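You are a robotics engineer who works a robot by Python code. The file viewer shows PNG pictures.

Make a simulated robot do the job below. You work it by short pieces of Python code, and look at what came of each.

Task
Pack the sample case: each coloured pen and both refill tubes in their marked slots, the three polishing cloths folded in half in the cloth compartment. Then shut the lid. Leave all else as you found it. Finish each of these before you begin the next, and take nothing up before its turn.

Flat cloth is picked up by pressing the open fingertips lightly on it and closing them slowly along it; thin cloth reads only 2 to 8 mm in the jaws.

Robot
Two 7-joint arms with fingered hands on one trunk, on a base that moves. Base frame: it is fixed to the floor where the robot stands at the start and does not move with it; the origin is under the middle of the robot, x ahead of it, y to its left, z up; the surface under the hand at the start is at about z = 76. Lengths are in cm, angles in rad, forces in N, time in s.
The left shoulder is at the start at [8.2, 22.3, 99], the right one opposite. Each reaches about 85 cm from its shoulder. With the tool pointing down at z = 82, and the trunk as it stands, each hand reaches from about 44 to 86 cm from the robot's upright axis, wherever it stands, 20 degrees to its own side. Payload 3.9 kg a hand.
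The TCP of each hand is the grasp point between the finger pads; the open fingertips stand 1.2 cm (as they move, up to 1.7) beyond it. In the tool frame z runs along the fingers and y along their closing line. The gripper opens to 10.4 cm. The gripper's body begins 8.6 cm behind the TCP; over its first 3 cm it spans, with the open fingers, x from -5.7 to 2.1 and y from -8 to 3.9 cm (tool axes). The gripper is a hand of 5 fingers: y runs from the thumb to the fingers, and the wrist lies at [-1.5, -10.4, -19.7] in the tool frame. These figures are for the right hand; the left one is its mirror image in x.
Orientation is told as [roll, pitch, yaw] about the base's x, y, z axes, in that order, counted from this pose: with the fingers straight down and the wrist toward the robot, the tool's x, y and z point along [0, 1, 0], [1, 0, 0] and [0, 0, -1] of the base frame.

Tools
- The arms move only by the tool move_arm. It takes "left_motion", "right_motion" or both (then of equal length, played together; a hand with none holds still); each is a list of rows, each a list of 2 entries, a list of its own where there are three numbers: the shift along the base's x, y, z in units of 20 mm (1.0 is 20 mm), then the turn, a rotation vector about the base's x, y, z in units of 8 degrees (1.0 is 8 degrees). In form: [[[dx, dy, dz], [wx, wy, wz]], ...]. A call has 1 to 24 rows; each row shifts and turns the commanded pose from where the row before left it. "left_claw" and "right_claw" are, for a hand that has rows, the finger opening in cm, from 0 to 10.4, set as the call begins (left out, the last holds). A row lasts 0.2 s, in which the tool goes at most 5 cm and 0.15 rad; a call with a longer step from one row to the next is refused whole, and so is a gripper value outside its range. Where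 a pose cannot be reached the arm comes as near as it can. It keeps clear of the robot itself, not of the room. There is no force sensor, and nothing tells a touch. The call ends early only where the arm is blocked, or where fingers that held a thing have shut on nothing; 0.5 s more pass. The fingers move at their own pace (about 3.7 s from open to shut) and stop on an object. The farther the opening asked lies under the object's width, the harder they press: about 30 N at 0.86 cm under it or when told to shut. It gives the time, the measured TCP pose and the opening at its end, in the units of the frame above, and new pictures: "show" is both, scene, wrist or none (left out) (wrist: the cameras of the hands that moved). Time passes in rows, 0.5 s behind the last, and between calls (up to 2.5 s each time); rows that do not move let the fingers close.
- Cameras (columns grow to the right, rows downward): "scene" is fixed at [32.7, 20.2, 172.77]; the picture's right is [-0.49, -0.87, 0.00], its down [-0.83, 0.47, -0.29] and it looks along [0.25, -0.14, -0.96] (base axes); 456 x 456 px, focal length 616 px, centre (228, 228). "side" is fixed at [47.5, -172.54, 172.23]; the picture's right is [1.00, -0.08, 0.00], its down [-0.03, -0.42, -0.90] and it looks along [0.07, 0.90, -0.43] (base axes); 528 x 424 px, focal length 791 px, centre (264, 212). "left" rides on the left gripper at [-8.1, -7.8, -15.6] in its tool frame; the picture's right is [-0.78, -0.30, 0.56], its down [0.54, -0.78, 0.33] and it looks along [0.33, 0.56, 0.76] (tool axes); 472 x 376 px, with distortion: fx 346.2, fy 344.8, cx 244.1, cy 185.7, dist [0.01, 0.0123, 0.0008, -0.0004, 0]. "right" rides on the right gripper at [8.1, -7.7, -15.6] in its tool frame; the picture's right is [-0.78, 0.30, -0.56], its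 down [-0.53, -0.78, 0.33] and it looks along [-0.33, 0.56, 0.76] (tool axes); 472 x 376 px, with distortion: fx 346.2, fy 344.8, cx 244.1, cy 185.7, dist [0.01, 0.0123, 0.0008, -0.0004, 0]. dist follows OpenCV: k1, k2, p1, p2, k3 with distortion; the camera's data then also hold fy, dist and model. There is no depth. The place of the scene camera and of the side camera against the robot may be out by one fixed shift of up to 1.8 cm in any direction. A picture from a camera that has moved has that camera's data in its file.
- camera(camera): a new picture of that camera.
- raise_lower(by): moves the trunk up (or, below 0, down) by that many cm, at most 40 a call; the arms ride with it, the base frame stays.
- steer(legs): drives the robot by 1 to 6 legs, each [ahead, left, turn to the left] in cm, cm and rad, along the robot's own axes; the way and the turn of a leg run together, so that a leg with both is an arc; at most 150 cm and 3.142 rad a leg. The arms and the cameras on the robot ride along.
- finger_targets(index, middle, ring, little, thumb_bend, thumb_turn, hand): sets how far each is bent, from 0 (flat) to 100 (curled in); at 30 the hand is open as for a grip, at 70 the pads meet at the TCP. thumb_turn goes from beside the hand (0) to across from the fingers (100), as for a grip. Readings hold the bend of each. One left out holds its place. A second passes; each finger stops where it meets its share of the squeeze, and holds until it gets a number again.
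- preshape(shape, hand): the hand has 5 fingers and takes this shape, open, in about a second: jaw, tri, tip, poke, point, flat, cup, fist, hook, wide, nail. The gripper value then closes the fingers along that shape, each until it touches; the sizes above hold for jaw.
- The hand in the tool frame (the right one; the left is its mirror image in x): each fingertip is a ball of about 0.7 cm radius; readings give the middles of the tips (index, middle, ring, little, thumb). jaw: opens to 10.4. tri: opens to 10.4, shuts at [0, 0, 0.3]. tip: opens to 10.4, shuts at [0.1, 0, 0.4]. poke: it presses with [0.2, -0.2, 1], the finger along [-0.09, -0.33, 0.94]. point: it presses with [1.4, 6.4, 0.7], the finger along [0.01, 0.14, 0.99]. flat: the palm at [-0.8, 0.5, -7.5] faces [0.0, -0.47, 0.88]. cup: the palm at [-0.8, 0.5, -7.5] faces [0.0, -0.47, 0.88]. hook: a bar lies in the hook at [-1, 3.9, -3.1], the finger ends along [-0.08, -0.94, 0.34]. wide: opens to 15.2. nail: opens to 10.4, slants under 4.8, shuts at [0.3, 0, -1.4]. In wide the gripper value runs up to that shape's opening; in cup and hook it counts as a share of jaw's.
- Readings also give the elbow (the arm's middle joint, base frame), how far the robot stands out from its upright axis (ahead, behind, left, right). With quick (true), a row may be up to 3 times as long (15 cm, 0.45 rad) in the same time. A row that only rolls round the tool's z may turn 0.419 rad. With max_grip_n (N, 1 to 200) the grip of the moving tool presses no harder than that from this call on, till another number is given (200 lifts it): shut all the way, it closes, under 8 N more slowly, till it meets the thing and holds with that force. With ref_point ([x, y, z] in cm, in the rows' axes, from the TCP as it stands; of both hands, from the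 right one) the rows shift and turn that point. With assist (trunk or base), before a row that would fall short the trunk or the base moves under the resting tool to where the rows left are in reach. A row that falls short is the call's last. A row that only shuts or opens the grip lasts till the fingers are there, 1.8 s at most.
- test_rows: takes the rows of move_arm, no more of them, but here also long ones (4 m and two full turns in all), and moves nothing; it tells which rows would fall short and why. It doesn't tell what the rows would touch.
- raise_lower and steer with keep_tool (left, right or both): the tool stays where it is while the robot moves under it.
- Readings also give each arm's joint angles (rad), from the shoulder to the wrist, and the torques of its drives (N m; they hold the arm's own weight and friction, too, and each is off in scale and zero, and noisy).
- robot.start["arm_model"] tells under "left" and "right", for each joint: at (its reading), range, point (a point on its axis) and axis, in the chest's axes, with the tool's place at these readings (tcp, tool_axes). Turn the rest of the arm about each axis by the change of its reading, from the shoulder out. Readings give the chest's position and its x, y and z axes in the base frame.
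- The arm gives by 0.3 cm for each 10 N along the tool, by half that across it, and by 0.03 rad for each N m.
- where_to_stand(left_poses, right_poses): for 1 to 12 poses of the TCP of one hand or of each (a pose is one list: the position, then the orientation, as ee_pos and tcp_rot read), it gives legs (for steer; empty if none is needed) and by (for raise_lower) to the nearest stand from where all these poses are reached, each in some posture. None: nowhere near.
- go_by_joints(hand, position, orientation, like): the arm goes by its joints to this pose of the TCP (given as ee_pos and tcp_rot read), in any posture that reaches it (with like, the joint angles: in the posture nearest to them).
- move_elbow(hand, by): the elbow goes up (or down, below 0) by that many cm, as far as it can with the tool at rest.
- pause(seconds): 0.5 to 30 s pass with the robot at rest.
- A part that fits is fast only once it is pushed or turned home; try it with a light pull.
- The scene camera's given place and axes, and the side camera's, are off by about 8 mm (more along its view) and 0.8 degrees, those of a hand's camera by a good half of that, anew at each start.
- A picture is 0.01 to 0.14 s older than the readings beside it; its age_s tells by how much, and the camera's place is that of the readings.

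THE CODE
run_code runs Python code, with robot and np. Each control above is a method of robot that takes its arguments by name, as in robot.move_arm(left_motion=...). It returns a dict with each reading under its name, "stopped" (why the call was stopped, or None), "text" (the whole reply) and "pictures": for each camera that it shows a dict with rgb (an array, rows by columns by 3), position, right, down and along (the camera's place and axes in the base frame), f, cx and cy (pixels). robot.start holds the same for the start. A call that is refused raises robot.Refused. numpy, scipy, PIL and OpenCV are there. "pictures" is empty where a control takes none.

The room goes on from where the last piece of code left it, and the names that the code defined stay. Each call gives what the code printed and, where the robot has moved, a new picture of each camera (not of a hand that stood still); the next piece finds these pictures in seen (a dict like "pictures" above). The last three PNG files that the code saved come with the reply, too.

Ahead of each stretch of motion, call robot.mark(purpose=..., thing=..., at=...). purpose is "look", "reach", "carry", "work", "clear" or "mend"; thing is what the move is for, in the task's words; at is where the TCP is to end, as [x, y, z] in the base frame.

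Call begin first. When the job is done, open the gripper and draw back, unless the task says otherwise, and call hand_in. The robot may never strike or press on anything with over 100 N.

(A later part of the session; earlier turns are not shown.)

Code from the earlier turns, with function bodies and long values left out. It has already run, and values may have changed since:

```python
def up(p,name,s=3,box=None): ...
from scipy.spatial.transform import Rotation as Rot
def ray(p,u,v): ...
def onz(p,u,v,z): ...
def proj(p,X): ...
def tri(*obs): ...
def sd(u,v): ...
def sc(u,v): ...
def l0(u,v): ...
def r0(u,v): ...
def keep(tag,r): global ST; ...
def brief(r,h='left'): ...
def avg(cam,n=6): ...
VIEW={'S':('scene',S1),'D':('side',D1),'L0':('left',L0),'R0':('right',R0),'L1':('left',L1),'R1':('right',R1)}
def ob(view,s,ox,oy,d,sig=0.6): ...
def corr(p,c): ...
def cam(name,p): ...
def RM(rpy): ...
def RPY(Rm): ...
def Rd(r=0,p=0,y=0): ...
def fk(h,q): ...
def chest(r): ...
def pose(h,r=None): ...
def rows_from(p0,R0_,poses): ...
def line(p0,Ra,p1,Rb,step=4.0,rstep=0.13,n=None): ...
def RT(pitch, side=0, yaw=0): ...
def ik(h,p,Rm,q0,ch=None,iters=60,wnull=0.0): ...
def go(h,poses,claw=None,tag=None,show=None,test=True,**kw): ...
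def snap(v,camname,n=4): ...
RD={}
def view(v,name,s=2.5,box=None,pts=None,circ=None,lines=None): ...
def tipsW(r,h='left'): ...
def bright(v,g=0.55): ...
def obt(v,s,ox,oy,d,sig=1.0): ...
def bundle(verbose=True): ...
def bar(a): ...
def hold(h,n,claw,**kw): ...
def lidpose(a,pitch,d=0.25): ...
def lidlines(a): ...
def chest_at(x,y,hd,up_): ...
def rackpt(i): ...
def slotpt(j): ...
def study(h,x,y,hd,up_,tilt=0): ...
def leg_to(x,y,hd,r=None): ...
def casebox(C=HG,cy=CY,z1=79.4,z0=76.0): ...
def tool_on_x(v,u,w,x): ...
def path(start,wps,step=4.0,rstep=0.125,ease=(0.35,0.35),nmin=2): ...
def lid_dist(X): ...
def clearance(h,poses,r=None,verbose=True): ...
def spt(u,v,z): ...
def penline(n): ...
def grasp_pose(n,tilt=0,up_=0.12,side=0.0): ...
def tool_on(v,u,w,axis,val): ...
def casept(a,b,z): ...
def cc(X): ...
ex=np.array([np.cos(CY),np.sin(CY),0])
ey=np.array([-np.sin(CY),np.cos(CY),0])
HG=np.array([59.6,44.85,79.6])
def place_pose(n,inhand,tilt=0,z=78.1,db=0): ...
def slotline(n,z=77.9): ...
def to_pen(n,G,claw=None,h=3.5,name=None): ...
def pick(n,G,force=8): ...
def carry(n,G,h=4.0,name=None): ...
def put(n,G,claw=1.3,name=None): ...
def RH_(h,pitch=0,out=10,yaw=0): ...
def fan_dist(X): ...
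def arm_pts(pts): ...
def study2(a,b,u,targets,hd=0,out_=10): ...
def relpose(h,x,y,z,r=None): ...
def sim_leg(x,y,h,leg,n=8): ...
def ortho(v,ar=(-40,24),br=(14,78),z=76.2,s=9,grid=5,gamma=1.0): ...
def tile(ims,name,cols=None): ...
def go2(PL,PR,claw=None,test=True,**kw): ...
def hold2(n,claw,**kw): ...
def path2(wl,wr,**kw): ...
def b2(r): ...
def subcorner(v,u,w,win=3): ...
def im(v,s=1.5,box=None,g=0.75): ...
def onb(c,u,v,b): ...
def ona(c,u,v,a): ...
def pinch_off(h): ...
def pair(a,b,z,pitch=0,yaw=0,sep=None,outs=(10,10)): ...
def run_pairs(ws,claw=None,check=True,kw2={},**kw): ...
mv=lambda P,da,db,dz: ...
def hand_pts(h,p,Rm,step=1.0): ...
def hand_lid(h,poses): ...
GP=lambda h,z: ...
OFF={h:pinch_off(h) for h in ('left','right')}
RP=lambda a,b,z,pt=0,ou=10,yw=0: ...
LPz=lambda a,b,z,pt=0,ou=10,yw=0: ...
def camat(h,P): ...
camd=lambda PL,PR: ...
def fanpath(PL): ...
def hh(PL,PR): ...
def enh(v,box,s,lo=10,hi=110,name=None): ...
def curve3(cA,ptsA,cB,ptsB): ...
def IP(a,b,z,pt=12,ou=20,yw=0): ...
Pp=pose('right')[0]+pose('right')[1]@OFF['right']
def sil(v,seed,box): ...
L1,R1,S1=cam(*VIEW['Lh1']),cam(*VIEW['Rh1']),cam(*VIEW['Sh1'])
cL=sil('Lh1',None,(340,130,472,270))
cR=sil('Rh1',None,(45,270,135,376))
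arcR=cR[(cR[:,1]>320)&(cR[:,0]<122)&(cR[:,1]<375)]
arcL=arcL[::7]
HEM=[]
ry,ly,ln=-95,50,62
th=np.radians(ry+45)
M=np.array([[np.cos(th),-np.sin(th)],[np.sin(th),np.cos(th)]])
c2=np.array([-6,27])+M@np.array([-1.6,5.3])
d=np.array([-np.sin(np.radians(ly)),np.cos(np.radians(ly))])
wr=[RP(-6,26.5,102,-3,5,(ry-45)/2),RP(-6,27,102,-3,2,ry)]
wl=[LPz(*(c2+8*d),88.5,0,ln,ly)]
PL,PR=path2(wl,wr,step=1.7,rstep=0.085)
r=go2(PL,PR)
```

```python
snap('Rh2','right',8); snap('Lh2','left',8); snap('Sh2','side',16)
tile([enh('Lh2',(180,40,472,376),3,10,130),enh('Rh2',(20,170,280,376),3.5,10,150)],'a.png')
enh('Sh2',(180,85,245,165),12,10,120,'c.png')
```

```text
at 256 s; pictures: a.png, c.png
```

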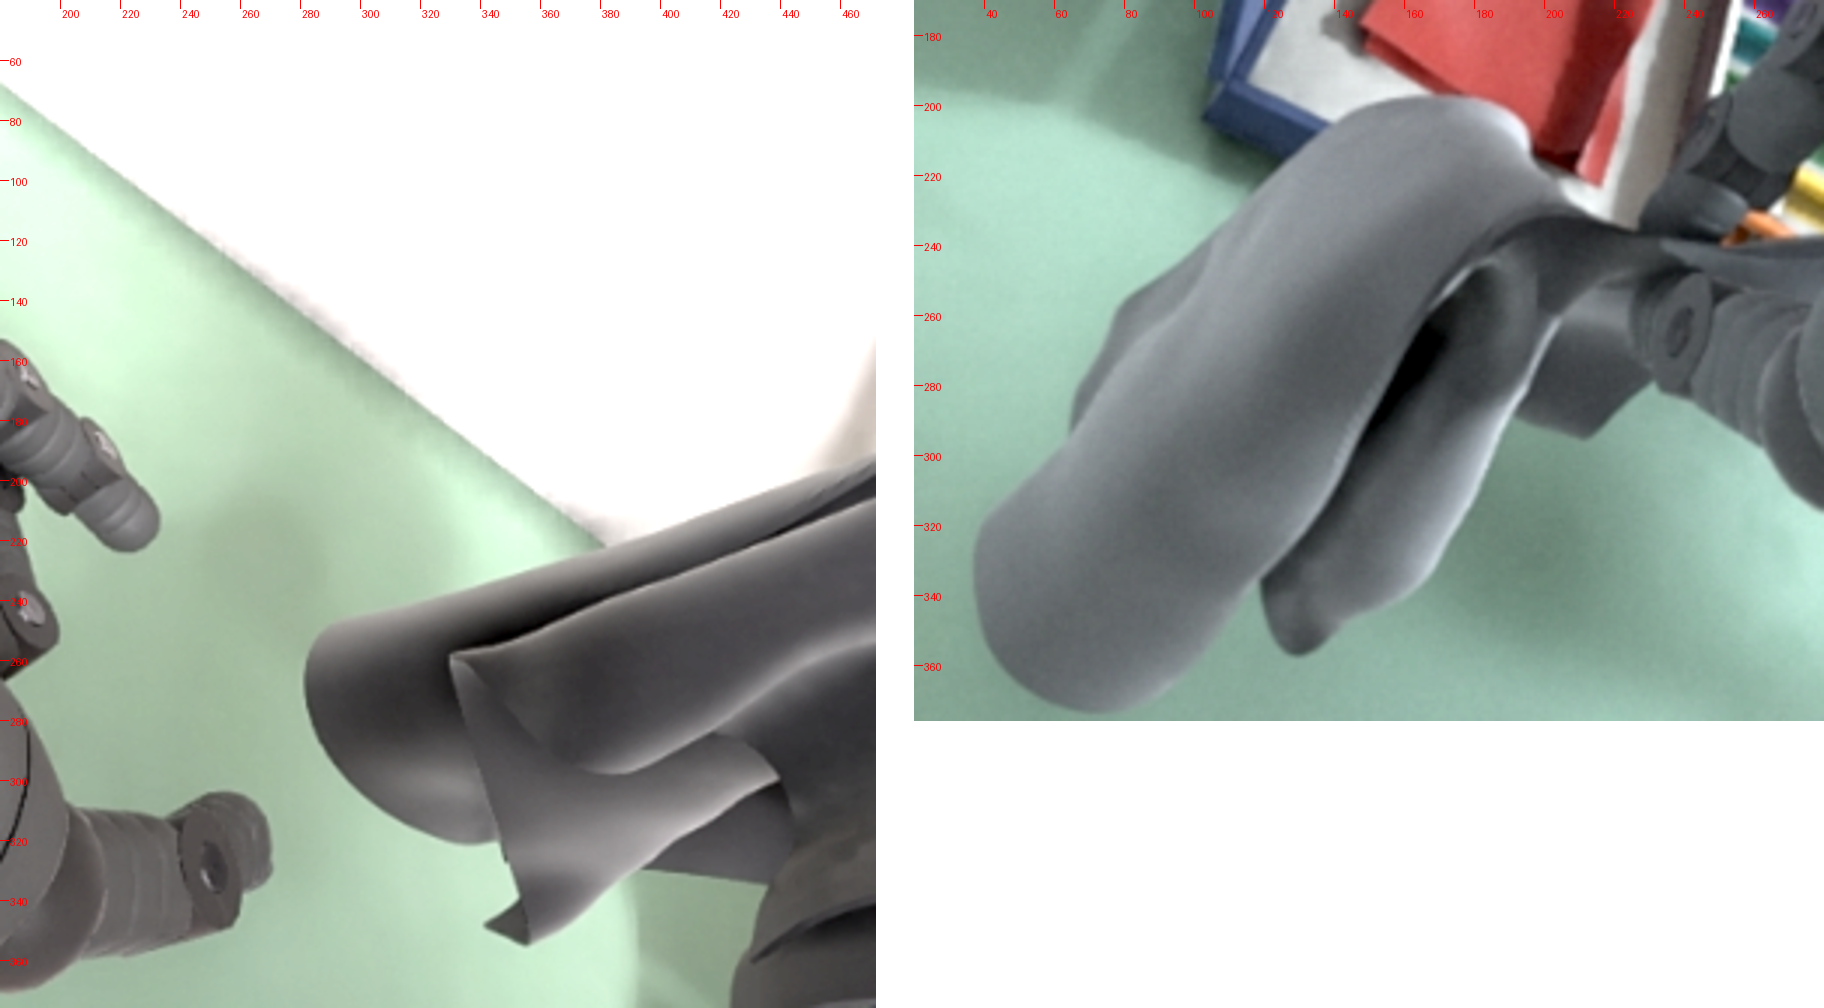

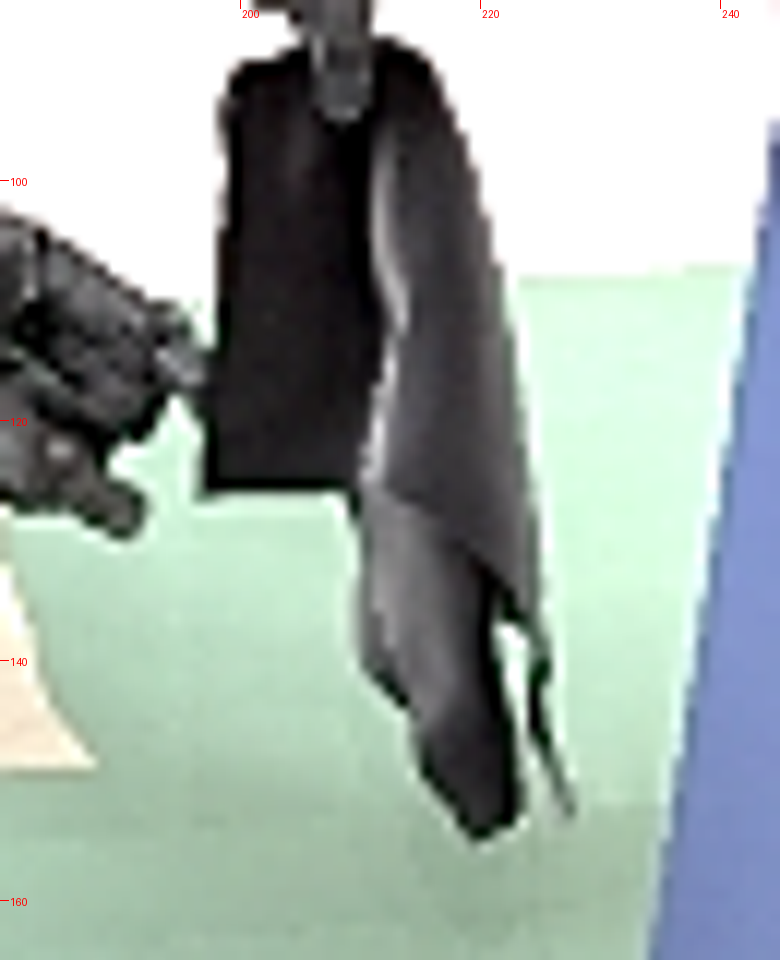

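```python
snap('Rh2','right',8); snap('Lh2','left',8); snap('Sh2','side',16)
L2,R2,S2=cam(*VIEW['Lh2']),cam(*VIEW['Rh2']),cam(*VIEW['Sh2'])
Pp=pose('right')[0]+pose('right')[1]@OFF['right']; print('P',cc(Pp))
cL=sil('Lh2',None,(275,230,345,330)); cR=sil('Rh2',None,(25,280,118,376))
arcL=cL[(cL[:,1]>247)&(cL[:,0]<343)]; arcR=cR[(cR[:,1]>315)&(cR[:,0]<116)&(cR[:,1]<375)]
HEM2=[]
for u,v in arcL[::7]:
    c_=[(tri((L2,u,v),(R2,*b_)),b_) for b_ in arcR]; c_.sort(key=lambda t:t[0][1][0]); (X,e),b_=c_[0]
    alt=[x for x in c_ if np.linalg.norm(x[1]-b_)>12][:1]
    print((float(u),float(v)),b_,cc(X),e[0],np.linalg.norm(X-Pp).round(1),np.round(proj(S2,X)[0],1),'alt',alt[0][1],cc(alt[0][0][0]),alt[0][0][1][0]); HEM2.append(X)
for nm,obs in dict(conetip=[(L2,330,259),(R2,130,357)],cone2=[(L2,382,297),(R2,165,337)],NL=[(L2,341,348),(S2,223,152.5)],NLb=[(L2,355,354),(S2,220,154.5)],nearR=[(L2,437,334),(R2,212,295)]).items():
    X,e=tri(*obs); print(nm,cc(X),e)
# the same hem carried over from the last view, turned with the hand
p1,Ra=pose('right',RD['Rh1']); p2,Rb=pose('right'); P1=p1+Ra@OFF['right']; Mz=Rot.from_euler('z',-50,degrees=True).as_matrix()
print(np.round([cc(Pp+Mz@(X-P1)) for X in HEM],1))
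```

```text
P [ -5.96  26.95 102.05]
(289.5, 247.5) [ 46.5 364.5] [-1.46 34.01 84.3 ] 0.0 19.6 [219.4 137. ] alt [ 72.5 374.5] [-3.24 34.27 86.02] 0.0
(283.5, 254.5) [ 46.5 364.5] [-1.56 33.98 83.38] 0.0 20.4 [219.1 139.7] alt [ 71.5 374.5] [-3.32 34.25 85.17] 0.0
(281.5, 261.5) [ 43.5 359.5] [-1.3  33.67 82.33] 0.0 21.3 [220.1 142.9] alt [ 78.5 373.5] [-3.81 34.08 84.98] 0.0
(280.5, 268.5) [ 40.5 353.5] [-0.98 33.28 81.25] 0.0 22.3 [221.3 146.2] alt [ 84.5 371.5] [-4.21 33.85 84.78] 0.0
(281.5, 273.5) [ 37.5 346.5] [-0.58 32.82 80.4 ] 0.01 23.1 [222.8 149. ] alt [ 89.5 369.5] [-4.51 33.62 84.77] 0.02
(282.5, 278.5) [ 37.5 341.5] [-0.44 32.43 79.81] 0.01 23.6 [223.5 151. ] alt [ 93.5 366.5] [-4.73 33.37 84.68] 0.01
(285.5, 285.5) [ 36.5 332.5] [-0.07 31.71 78.91] 0.0 24.3 [225.  154.2] alt [ 98.5 361.5] [-4.98 32.93 84.58] 0.02
(288.5, 291.5) [ 37.5 325.5] [ 0.1  31.1  78.33] 0.01 24.8 [225.9 156.4] alt [102.5 356.5] [-5.14 32.53 84.49] 0.01
(292.5, 296.5) [ 39.5 318.5] [ 0.22 30.48 78.01] 0.0 25.1 [226.6 157.9] alt [106.5 351.5] [-5.29 32.12 84.51] 0.0
(295.5, 298.5) [108.5 348.5] [-5.33 31.89 84.6 ] 0.01 18.1 [209.  139.1] alt [ 41.5 315.5] [ 0.19 30.19 78.09] 0.02
(300.5, 304.5) [112.5 343.5] [-5.48 31.44 84.63] 0.02 18.0 [208.7 139.5] alt [ 41.5 315.5] [ 0.12 29.85 77.99] 0.35
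(306.5, 309.5) [115.5 339.5] [-5.58 31.03 84.74] 0.09 17.8 [208.6 139.6] alt [108.5 349.5] [-5.47 31.45 84.65] 0.52
(312.5, 313.5) [115.5 339.5] [-5.61 30.83 84.86] 0.31 17.6 [208.7 139.5] alt [108.5 349.5] [-5.5  31.24 84.8 ] 0.74
(319.5, 316.5) [115.5 339.5] [-5.61 30.64 85.11] 0.54 17.3 [208.7 138.9] alt [108.5 349.5] [-5.52 31.06 85.08] 0.97
(326.5, 319.5) [115.5 339.5] [-5.63 30.46 85.37] 0.76 17.0 [208.7 138.4] alt [108.5 349.5] [-5.54 30.88 85.36] 1.18
(333.5, 321.5) [115.5 339.5] [-5.62 30.31 85.68] 0.95 16.7 [208.8 137.6] alt [108.5 349.5] [-5.54 30.73 85.7 ] 1.38
(340.5, 321.5) [115.5 339.5] [-5.59 30.21 86.09] 1.11 16.3 [208.9 136.5] alt [108.5 349.5] [-5.51 30.64 86.13] 1.52
conetip [-5.79 32.52 89.79] [0.0, 0.0]
cone2 [-7.44 30.37 91.4 ] [0.48, 0.48]
NL [-2.4  26.02 81.21] [0.79, 0.79]
NLb [-3.03 25.07 81.41] [0.09, 0.09]
nearR [-9.06 27.67 93.17] [0.37, 0.37]
[[ 0.8 30.5 83.8]
 [ 0.4 31.6 84.3]
 [-0.1 32.7 84.9]
 [-0.6 33.2 85.1]
 [-1.2 33.5 85.2]
 [-1.9 33.7 85.2]
 [-2.4 33.7 85.2]
 [-3.  33.7 85.2]
 [-3.5 33.6 85.2]
 [-3.9 33.3 85.1]
 [-4.3 32.8 84.9]
 [-4.5 32.4 85.1]]
at 256 s; pictures: none, as the robot has not moved
```

```python
Rm=RH_('left',0,68,60); Tc=casept(-4.15,31.9,85.9)-0.35*Rm[:,2]+0.08*Rm[:,1]
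PL=path(pose('left'),[(Tc-4*Rm[:,2],Rm),(Tc,Rm)],step=1.0,rstep=0.06,ease=(0.5,0.3))
print(len(PL),hh(PL,[pose('right')]*len(PL)),fanpath(PL)); clearance('left',PL)
robot.mark(purpose='reach',thing='grey polishing cloth',at=[float(x) for x in Tc])
r=go('left',PL,claw=6.0); b2(r); print(np.round([cc(x) for x in tipsW(r)[[0,4]]],2))
```

```text
10 [11.1, 10.8, 10.5, 10.1, 9.6, 9.1, 8.6, 8.2, 7.9, 7.8] [6.2, 6.5, 7.0, 7.7, 8.2, 8.6, 9.1, 9.5, 9.8, 10.0]
rows 10 min arm-lid 18.3 at 9 tcp-lid 16.1 lowest arm z 86.5 ik err 0.01
left [-4.29 32.12 85.99] [-1.189, -0.002, 1.208] w 5.92 tips [-0.02, 3.72, 0.39] [0.07, -3.73, 0.32] elbow [-43.03  57.4   92.  ]
right [ -6.25  26.75 102.31] [0.033, -0.054, -1.501] w 0.45 tips [0.46, 0.46, 0.27] [0.08, -0.88, 0.18] elbow [-29.82  17.68 122.7 ]
t 258.5 fan 9.9 chest z 118.96
[[-2.13 35.17 85.87]
 [-5.9  28.75 85.8 ]]
at 259 s; pictures: scene, left, side
```

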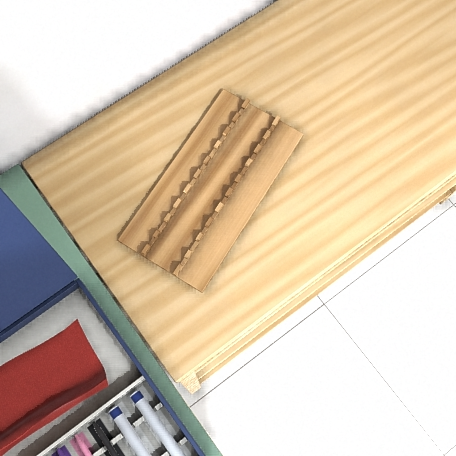

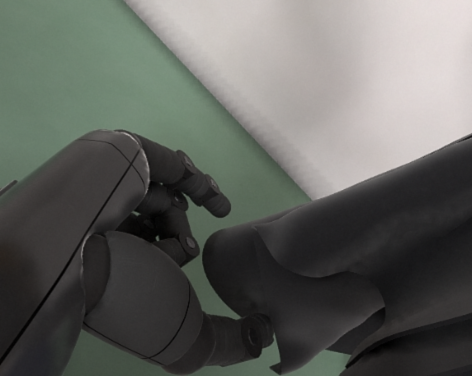

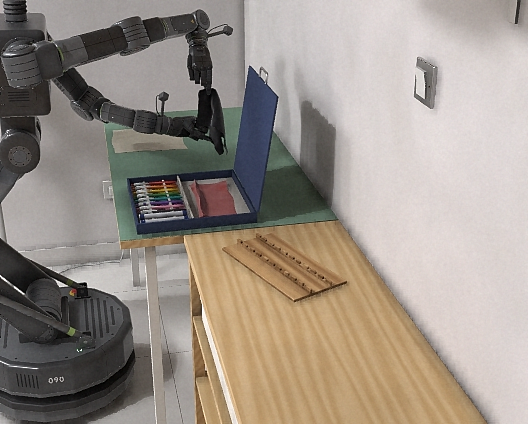

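```python
snap('Rh3','right',8); snap('Lh3','left',8); snap('Sh3','side',16)
tile([enh('Lh3',(150,120,420,376),3.3,10,130),enh('Rh3',(0,190,240,376),3.8,10,150)],'a.png')
```

```text
at 259 s; pictures: a.png
```

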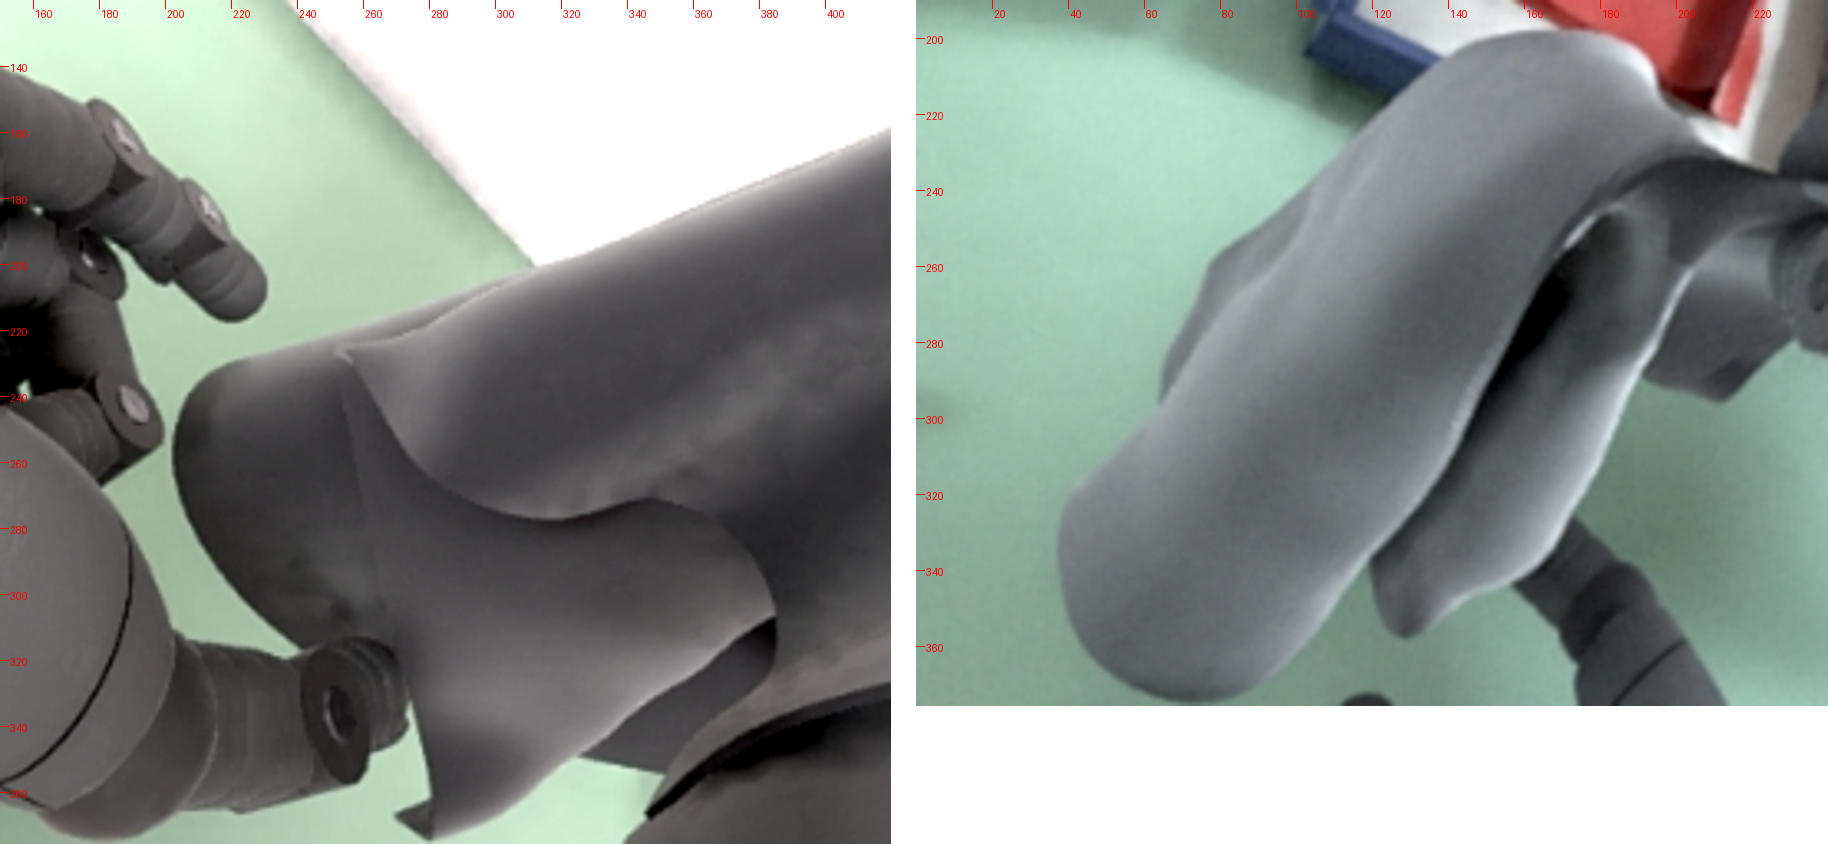

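```python
robot.mark(purpose='work',thing='grey polishing cloth',at=ST['left_ee_pos'])
r=hold('left',1,0,max_grip_n=15); b2(r)
snap('Rh4','right',8); snap('Lh4','left',8); snap('Sh4','side',16)
tile([enh('Lh4',(150,120,420,376),3.3,10,130),enh('Rh4',(0,190,240,376),3.8,10,150)],'a.png')
```

```text
left [-4.32 32.13 86.01] [-1.189, 0.0, 1.208] w 0.0 tips [-0.27, 0.33, 0.4] [-0.05, -1.16, 0.37] elbow [-43.03  57.4   92.  ]
right [ -6.26  26.76 102.31] [0.033, -0.054, -1.501] w 0.45 tips [0.46, 0.46, 0.27] [0.08, -0.88, 0.18] elbow [-29.82  17.68 122.7 ]
t 261.6 fan 9.8 chest z 118.96
at 262 s; pictures: scene, left, side, a.png
```

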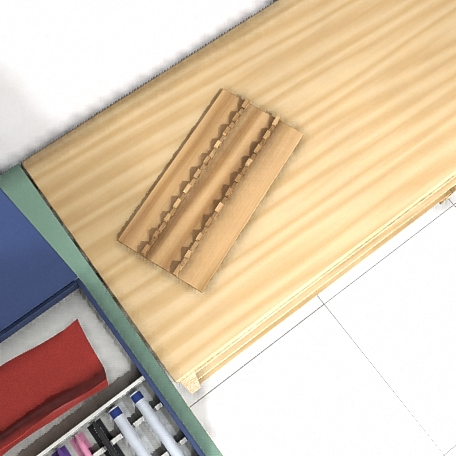

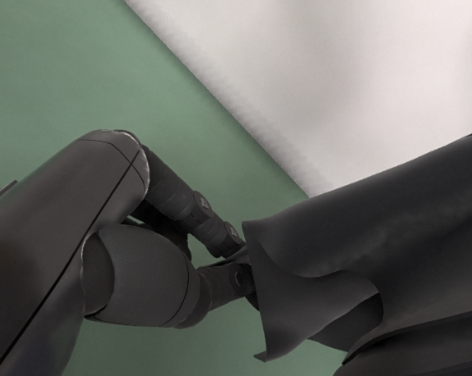

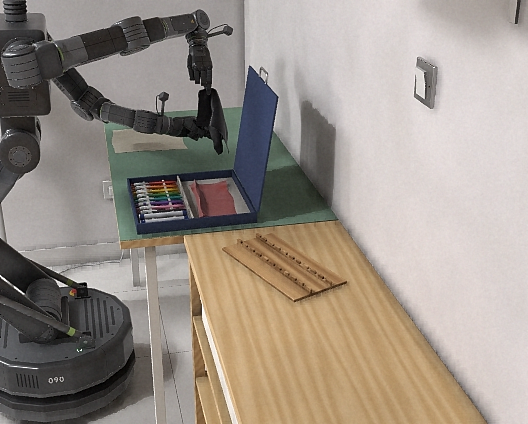

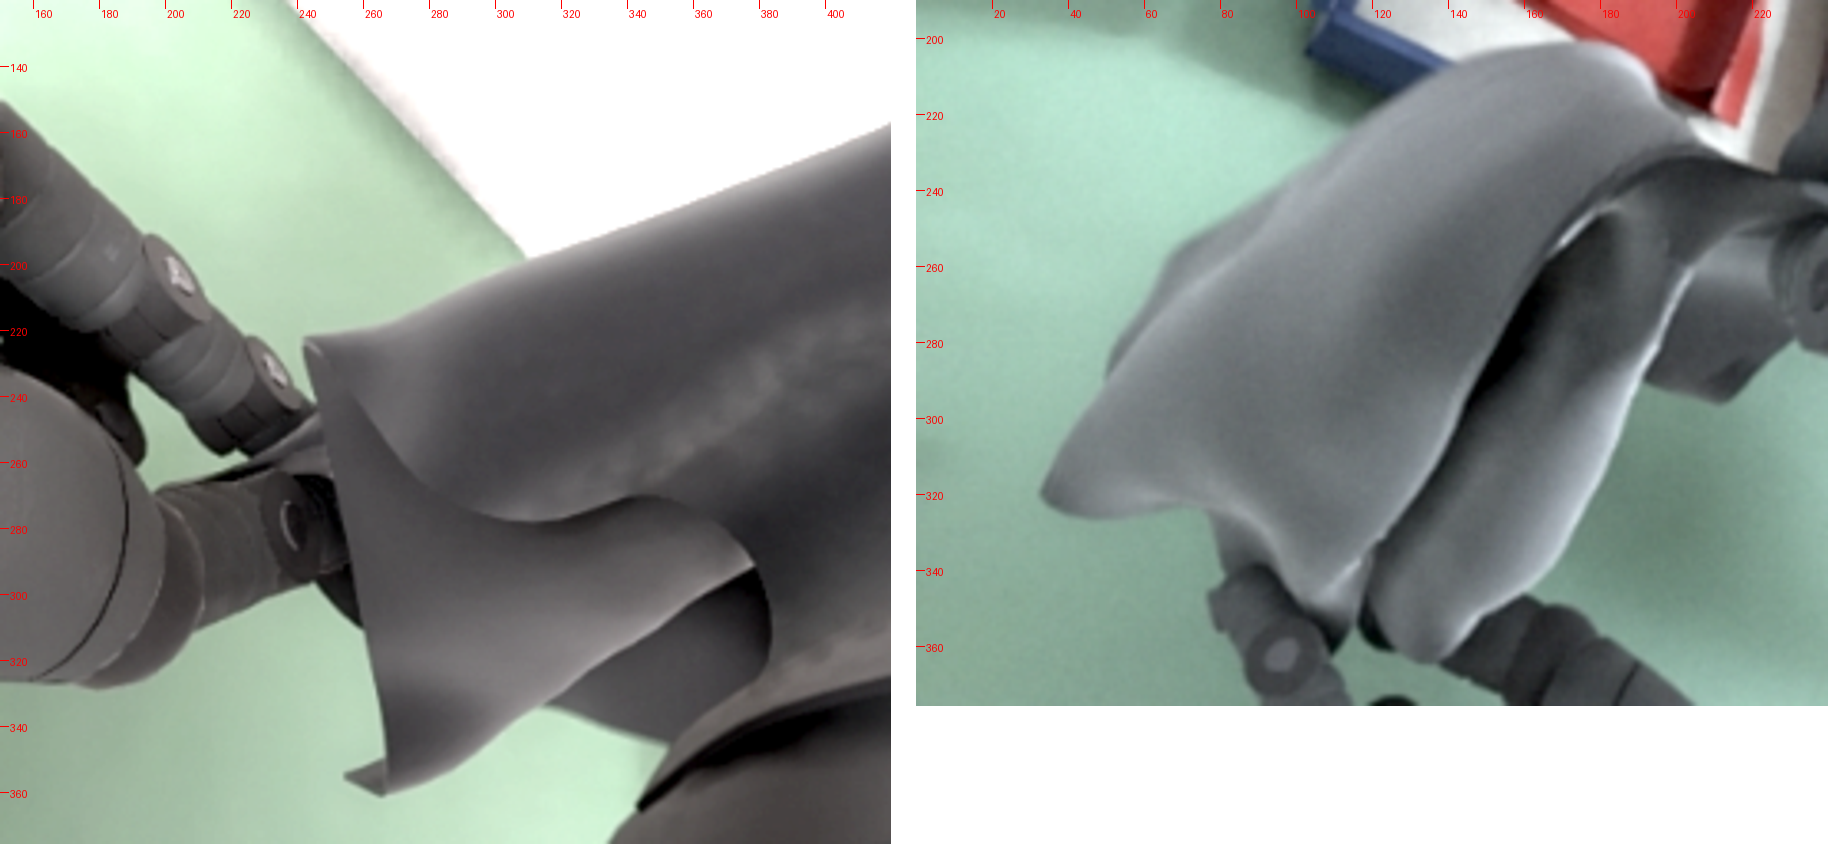

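```python
OFF={h:pinch_off(h) for h in ('left','right')}
pp={h:cc(pose(h)[0]+pose(h)[1]@OFF[h]) for h in OFF}; print(pp,np.linalg.norm(pp['left']-pp['right']))
LP=lambda a,b,z,pt=0,ou=10,yw=0:(lambda Rm:(casept(a,b,z)-Rm@OFF['left'],Rm))(RH_('left',pt,ou,yw))
def two(a,b,z,el,hd,d,lo,ro):
    e,h_=np.radians(el),np.radians(hd); v=d*np.array([np.cos(e)*np.cos(h_),np.cos(e)*np.sin(h_),-np.sin(e)])
    return LP(a+v[0],b+v[1],z+v[2],*lo),RP(a,b,z,*ro)
ws=[two(-7,26,101.5,52,88,16.8,(0,60,45),(-3,5,-65)),two(-9.5,25,98.8,26,90,17.3,(-2,41,22),(-4,8,-30)),two(-12,24,95.5,0,90,18.2,(-5,15,0),(-5,10,0))]
PL,PR=path2([w[0] for w in ws],[w[1] for w in ws],step=1.6,rstep=0.085)
print(len(PL),hh(PL,PR),fanpath(PL),hand_lid('right',PR))
sepd=lambda PL,PR:[round(float(np.linalg.norm((a[0]+a[1]@OFF['left'])-(b[0]+b[1]@OFF['right']))),1) for a,b in zip(PL,PR)]
print(sepd(PL,PR))
t=robot.test_rows(left_motion=rows_from(*pose('left'),PL),right_motion=rows_from(*pose('right'),PR)); print(t['text'])
```

```text
{'left': array([-4.17, 31.56, 86.02]), 'right': array([ -5.96,  26.93, 102.08])} 16.816596317292092
21 [7.8, 8.1, 8.9, 9.1, 9.0, 8.9, 8.2, 7.6, 7.3, 7.1, 7.1, 6.8, 5.7, 4.8, 4.1, 3.6, 3.3, 3.3, 3.5, 3.9, 4.1] [9.4, 8.5, 7.6, 6.9, 6.4, 6.1, 6.0, 6.1, 6.3, 6.6, 6.9, 7.2, 7.4, 7.6, 7.9, 8.1, 8.3, 8.6, 8.9, 9.1, 9.2] [10.9 10.7 10.5 10.3 10.1 10.   9.8  9.8  9.7  9.7  9.8  9.9 10.  10.1 10.3 10.5 10.7 10.9 11.1 11.4 11.5]
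[16.7, 16.7, 16.7, 16.7, 16.8, 16.9, 17.1, 17.3, 17.4, 17.5, 17.5, 17.5, 17.4, 17.4, 17.4, 17.5, 17.6, 17.7, 17.9, 18.1, 18.2]
every row is in reach
left fingertips at the last pose, as now bent (base frame): [[42.0, 84.7, 95.6], [40.5, 87.1, 101.2], [39.9, 88.7, 101.4], [39.6, 90.0, 101.7], [40.7, 84.7, 95.5]]
right fingertips at the last pose, as now bent (base frame): [[44.6, 67.0, 95.5], [43.8, 64.5, 101.3], [43.7, 62.7, 101.7], [43.8, 61.4, 101.9], [43.3, 66.4, 95.4]]
at 262 s; pictures: scene, side
```

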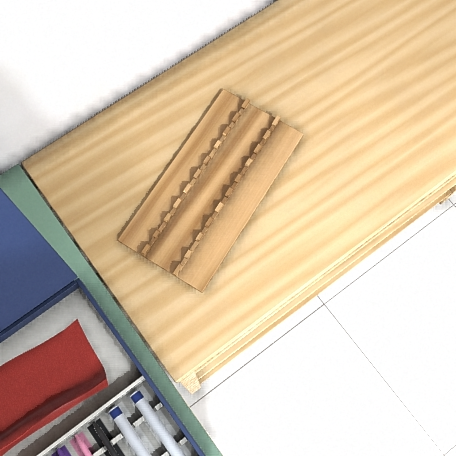

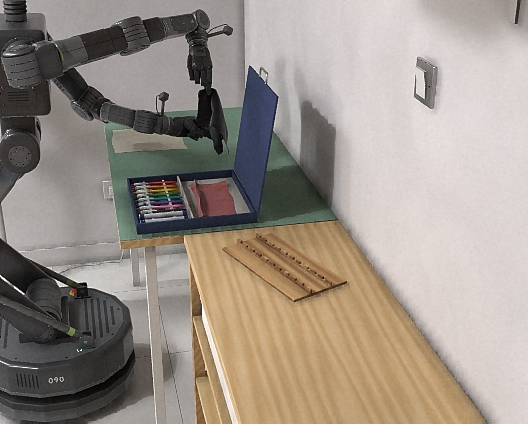

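```python
robot.mark(purpose='work',thing='grey polishing cloth',at=[float(x) for x in PL[-1][0]])
r=go2(PL,PR); b2(r)
```

```text
left [-11.6   42.41  95.85] [-0.265, -0.089, 0.155] w 0.0 tips [-0.27, 0.33, 0.4] [0.12, -0.92, 0.4] elbow [-40.28  74.38 112.6 ]
right [-11.89  23.67  95.71] [0.18, -0.087, 0.154] w 0.45 tips [0.46, 0.46, 0.27] [-0.09, -0.92, 0.19] elbow [-29.98  -9.83 122.7 ]
t 267.0 fan 9.1 chest z 119.15
at 267 s; pictures: scene, right, left, side
```

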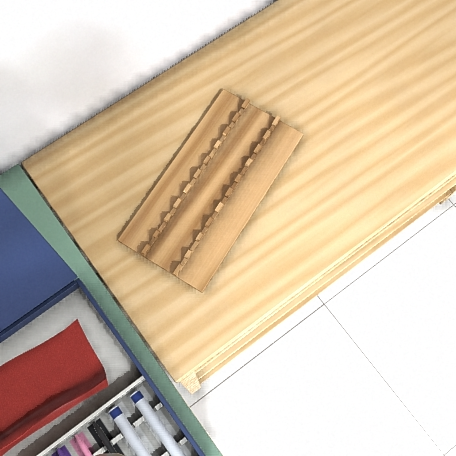

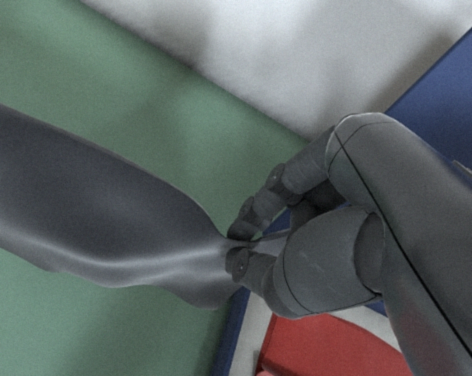

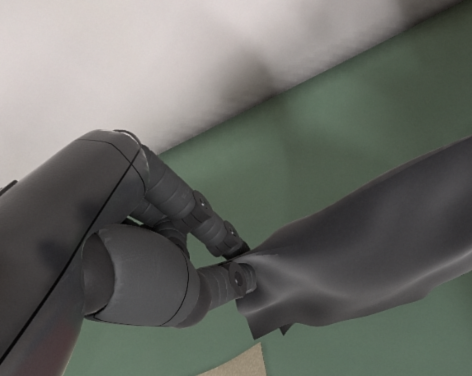

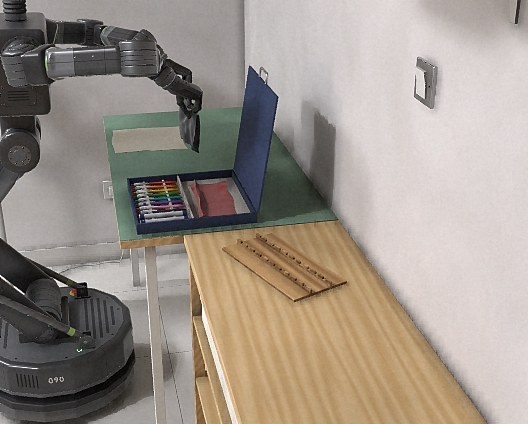

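```python
snap('Rh5','right',8); snap('Lh5','left',8); snap('Sh5','side',16)
tile([enh('Lh5',(172,76,472,376),3,10,130),enh('Rh5',(0,76,300,376),3,10,150)],'a.png')
enh('Sh5',(160,85,225,165),12,10,120,'c.png')
```

```text
at 267 s; pictures: a.png, c.png
```

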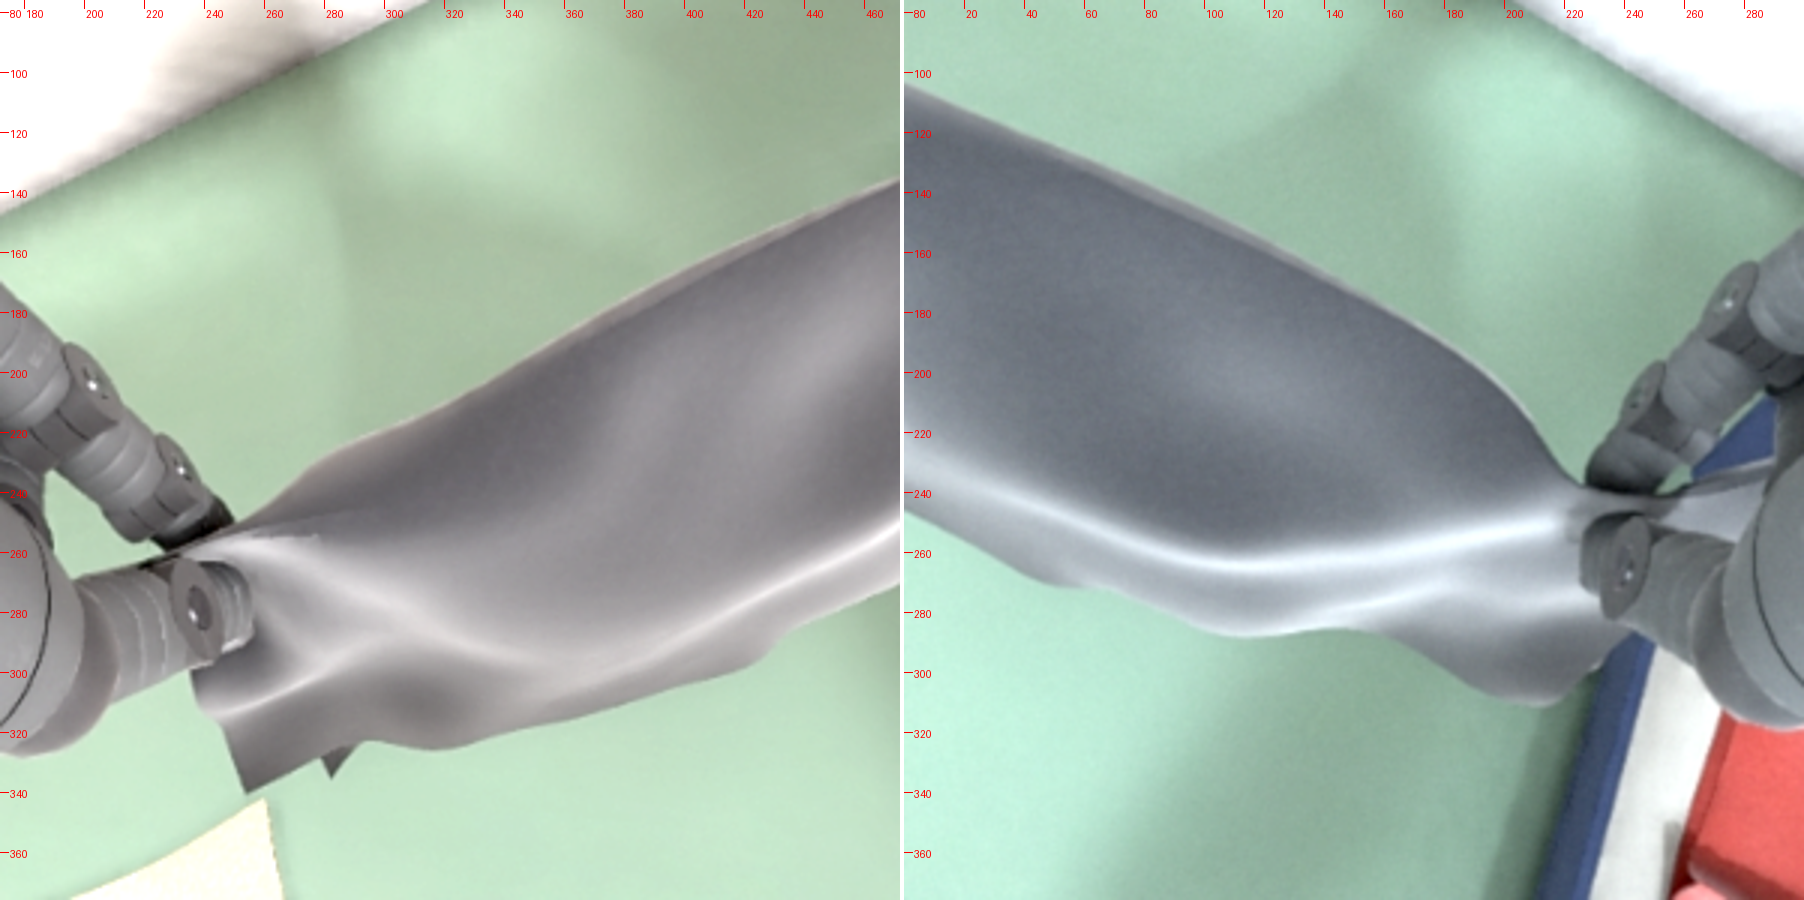

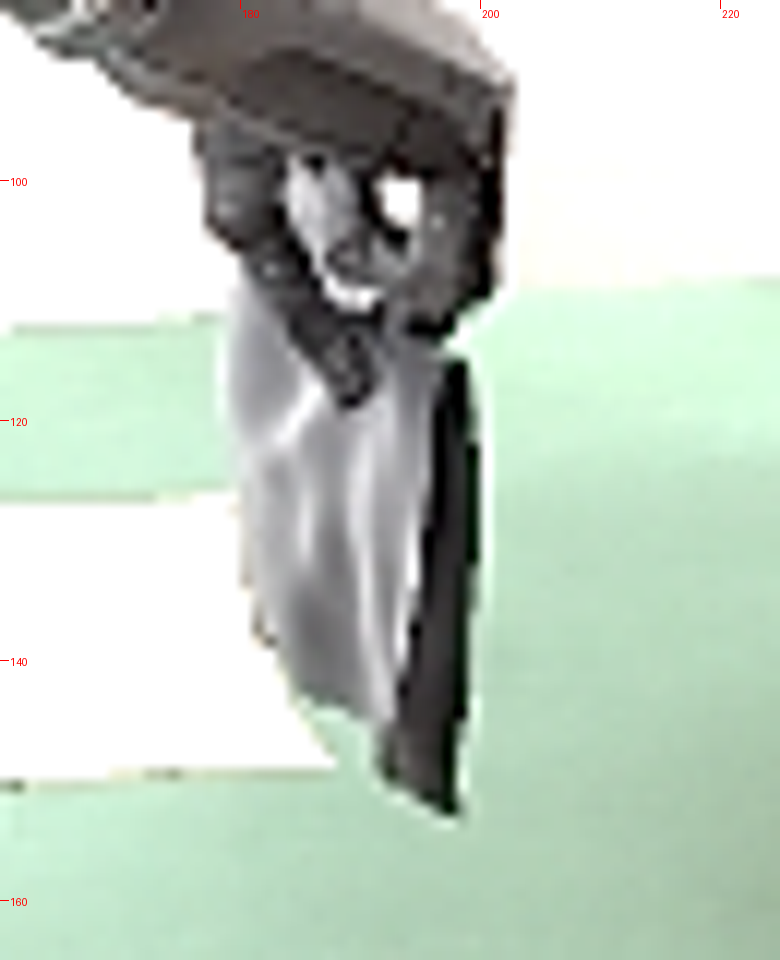

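```python
L5,R5,S5=cam(*VIEW['Lh5']),cam(*VIEW['Rh5']),cam(*VIEW['Sh5'])
OFF={h:pinch_off(h) for h in ('left','right')}
pp={h:cc(pose(h)[0]+pose(h)[1]@OFF[h]) for h in OFF}; print(pp,np.linalg.norm(pp['left']-pp['right']))
def on_a(c,u,v,a):
    o,d=ray(c,u,v); t=(a-(o-HG)@ex)/(d@ex); return cc(o+t*d).round(1).tolist()
def on_b(c,u,v,b):
    o,d=ray(c,u,v); t=(b-(o-HG)@ey)/(d@ey); return cc(o+t*d).round(1).tolist()
for nm,(u,v) in dict(NL=(254,340),FL=(283,335),mid=(420,298)).items(): print(nm,[on_a(L5,u,v,a) for a in (-14,-13,-12,-11)])
for nm,(u,v) in dict(NRish=(215,311),m=(115,288),m2=(52,272)).items(): print(nm,[on_a(R5,u,v,a) for a in (-14,-13,-12,-11)])
for nm,(u,v) in dict(far=(197.7,153),p=(191.3,149),near=(192.5,145),n2=(184.5,143.5)).items(): print(nm,[on_b(S5,u,v,b) for b in (20,22,24,30,42)])
X,e=tri((L5,420,298),(R5,52,272)); print(cc(X),e)
```

```text
{'left': array([-11.86,  42.23,  95.46]), 'right': array([-12.1,  23.9,  95.5])} 18.331559009324682
NL [[-14.0, 44.3, 89.6], [-13.0, 45.2, 86.3], [-12.0, 46.2, 83.0], [-11.0, 47.1, 79.7]]
FL [[-14.0, 42.7, 88.2], [-13.0, 43.4, 84.7], [-12.0, 44.1, 81.2], [-11.0, 44.8, 77.7]]
mid [[-14.0, 33.1, 83.8], [-13.0, 32.3, 79.7], [-12.0, 31.6, 75.5], [-11.0, 30.9, 71.4]]
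NRish [[-14.0, 22.4, 90.2], [-13.0, 21.5, 87.3], [-12.0, 20.6, 84.4], [-11.0, 19.8, 81.5]]
m [[-14.0, 28.5, 86.3], [-13.0, 28.5, 82.8], [-12.0, 28.4, 79.4], [-11.0, 28.4, 75.9]]
m2 [[-14.0, 32.9, 83.9], [-13.0, 33.4, 80.1], [-12.0, 34.0, 76.3], [-11.0, 34.5, 72.5]]
far [[-11.0, 20.0, 84.5], [-10.7, 22.0, 83.7], [-10.4, 24.0, 83.0], [-9.5, 30.0, 80.8], [-7.8, 42.0, 76.3]]
p [[-13.0, 20.0, 86.0], [-12.7, 22.0, 85.3], [-12.4, 24.0, 84.5], [-11.6, 30.0, 82.3], [-9.9, 42.0, 77.9]]
near [[-12.5, 20.0, 87.3], [-12.3, 22.0, 86.6], [-12.0, 24.0, 85.8], [-11.1, 30.0, 83.7], [-9.5, 42.0, 79.3]]
n2 [[-15.0, 20.0, 88.0], [-14.8, 22.0, 87.3], [-14.5, 24.0, 86.6], [-13.7, 30.0, 84.4], [-12.2, 42.0, 80.1]]
[-13.86  32.97  83.31] [0.01, 0.01]
at 267 s; pictures: none, as the robot has not moved
```

```python
SEP=19.3; O2=(12,10)
ws=[pair(-12.5,27,95.2,-7,0,18.8,(14,10)),pair(-9.5,7,94.8,-12,0,19.3,O2),pair(-4.0,0.8,93.2,-15,0,19.3,O2),pair(-3.2,0.8,90.8,-16,0,19.3,O2)]
PL,PR=path2([w[0] for w in ws],[w[1] for w in ws],step=2.5)
print(len(PL),min(hh(PL,PR)),hand_lid('left',PL).min(),hand_lid('right',PR).min(),sepd(PL,PR)); clearance('left',PL); clearance('right',PR)
robot.mark(purpose='carry',thing='grey polishing cloth',at=[float(x) for x in PL[-1][0]])
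r=go2(PL,PR); b2(r)
```

```text
17 3.8 1.2 1.2 [18.4, 18.5, 18.5, 18.6, 18.6, 18.7, 18.7, 18.8, 18.9, 18.9, 19.0, 19.1, 19.1, 19.2, 19.3, 19.3, 19.3]
rows 17 min arm-lid 1.6 at 16 tcp-lid 4.7 lowest arm z 101.1 ik err 0.0
rows 17 min arm-lid 1.6 at 16 tcp-lid 4.7 lowest arm z 101.1 ik err 0.0
left [-2.91 10.64 91.3 ] [-0.204, -0.274, 0.152] w 0.0 tips [-0.27, 0.33, 0.4] [0.12, -0.92, 0.4] elbow [-28.71  44.83 108.9 ]
right [-2.98 -9.01 90.98] [0.171, -0.279, 0.157] w 0.45 tips [0.46, 0.46, 0.27] [-0.09, -0.92, 0.19] elbow [-43.76 -24.78 119.2 ]
t 271.9 fan 13.5 chest z 118.96
at 272 s; pictures: scene, right, left, side
```

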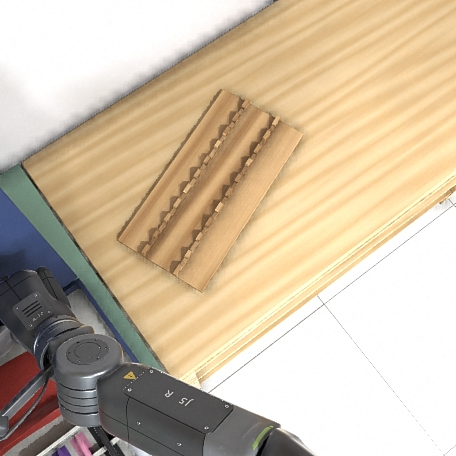

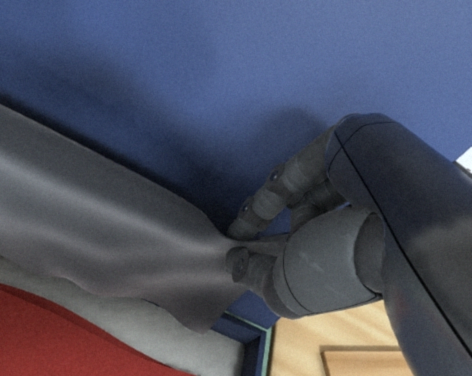

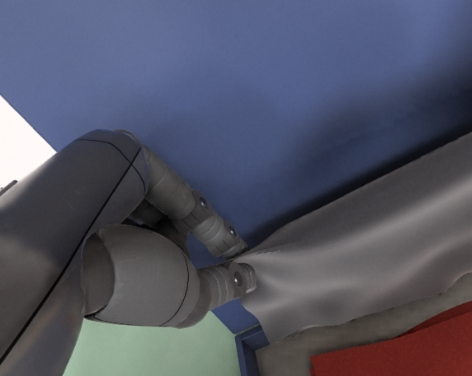

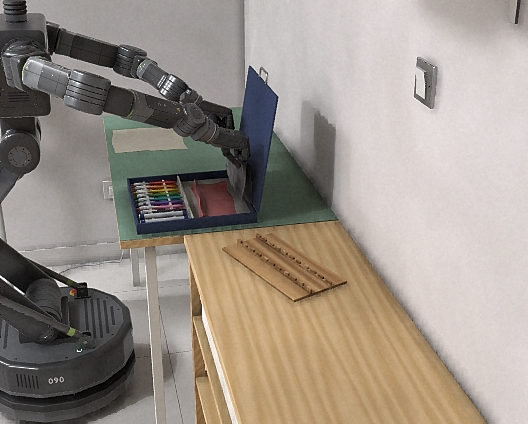

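```python
snap('Rh6','right',8); snap('Lh6','left',8); snap('Sh6','side',16); snap('Dh6','scene',8)
tile([im('Lh6',1.7,None,0.5),im('Rh6',1.7,None,0.5)],'a.png')
enh('Sh6',(180,130,270,230),10,10,160,'c.png')
```

```text
at 272 s; pictures: a.png, c.png
```

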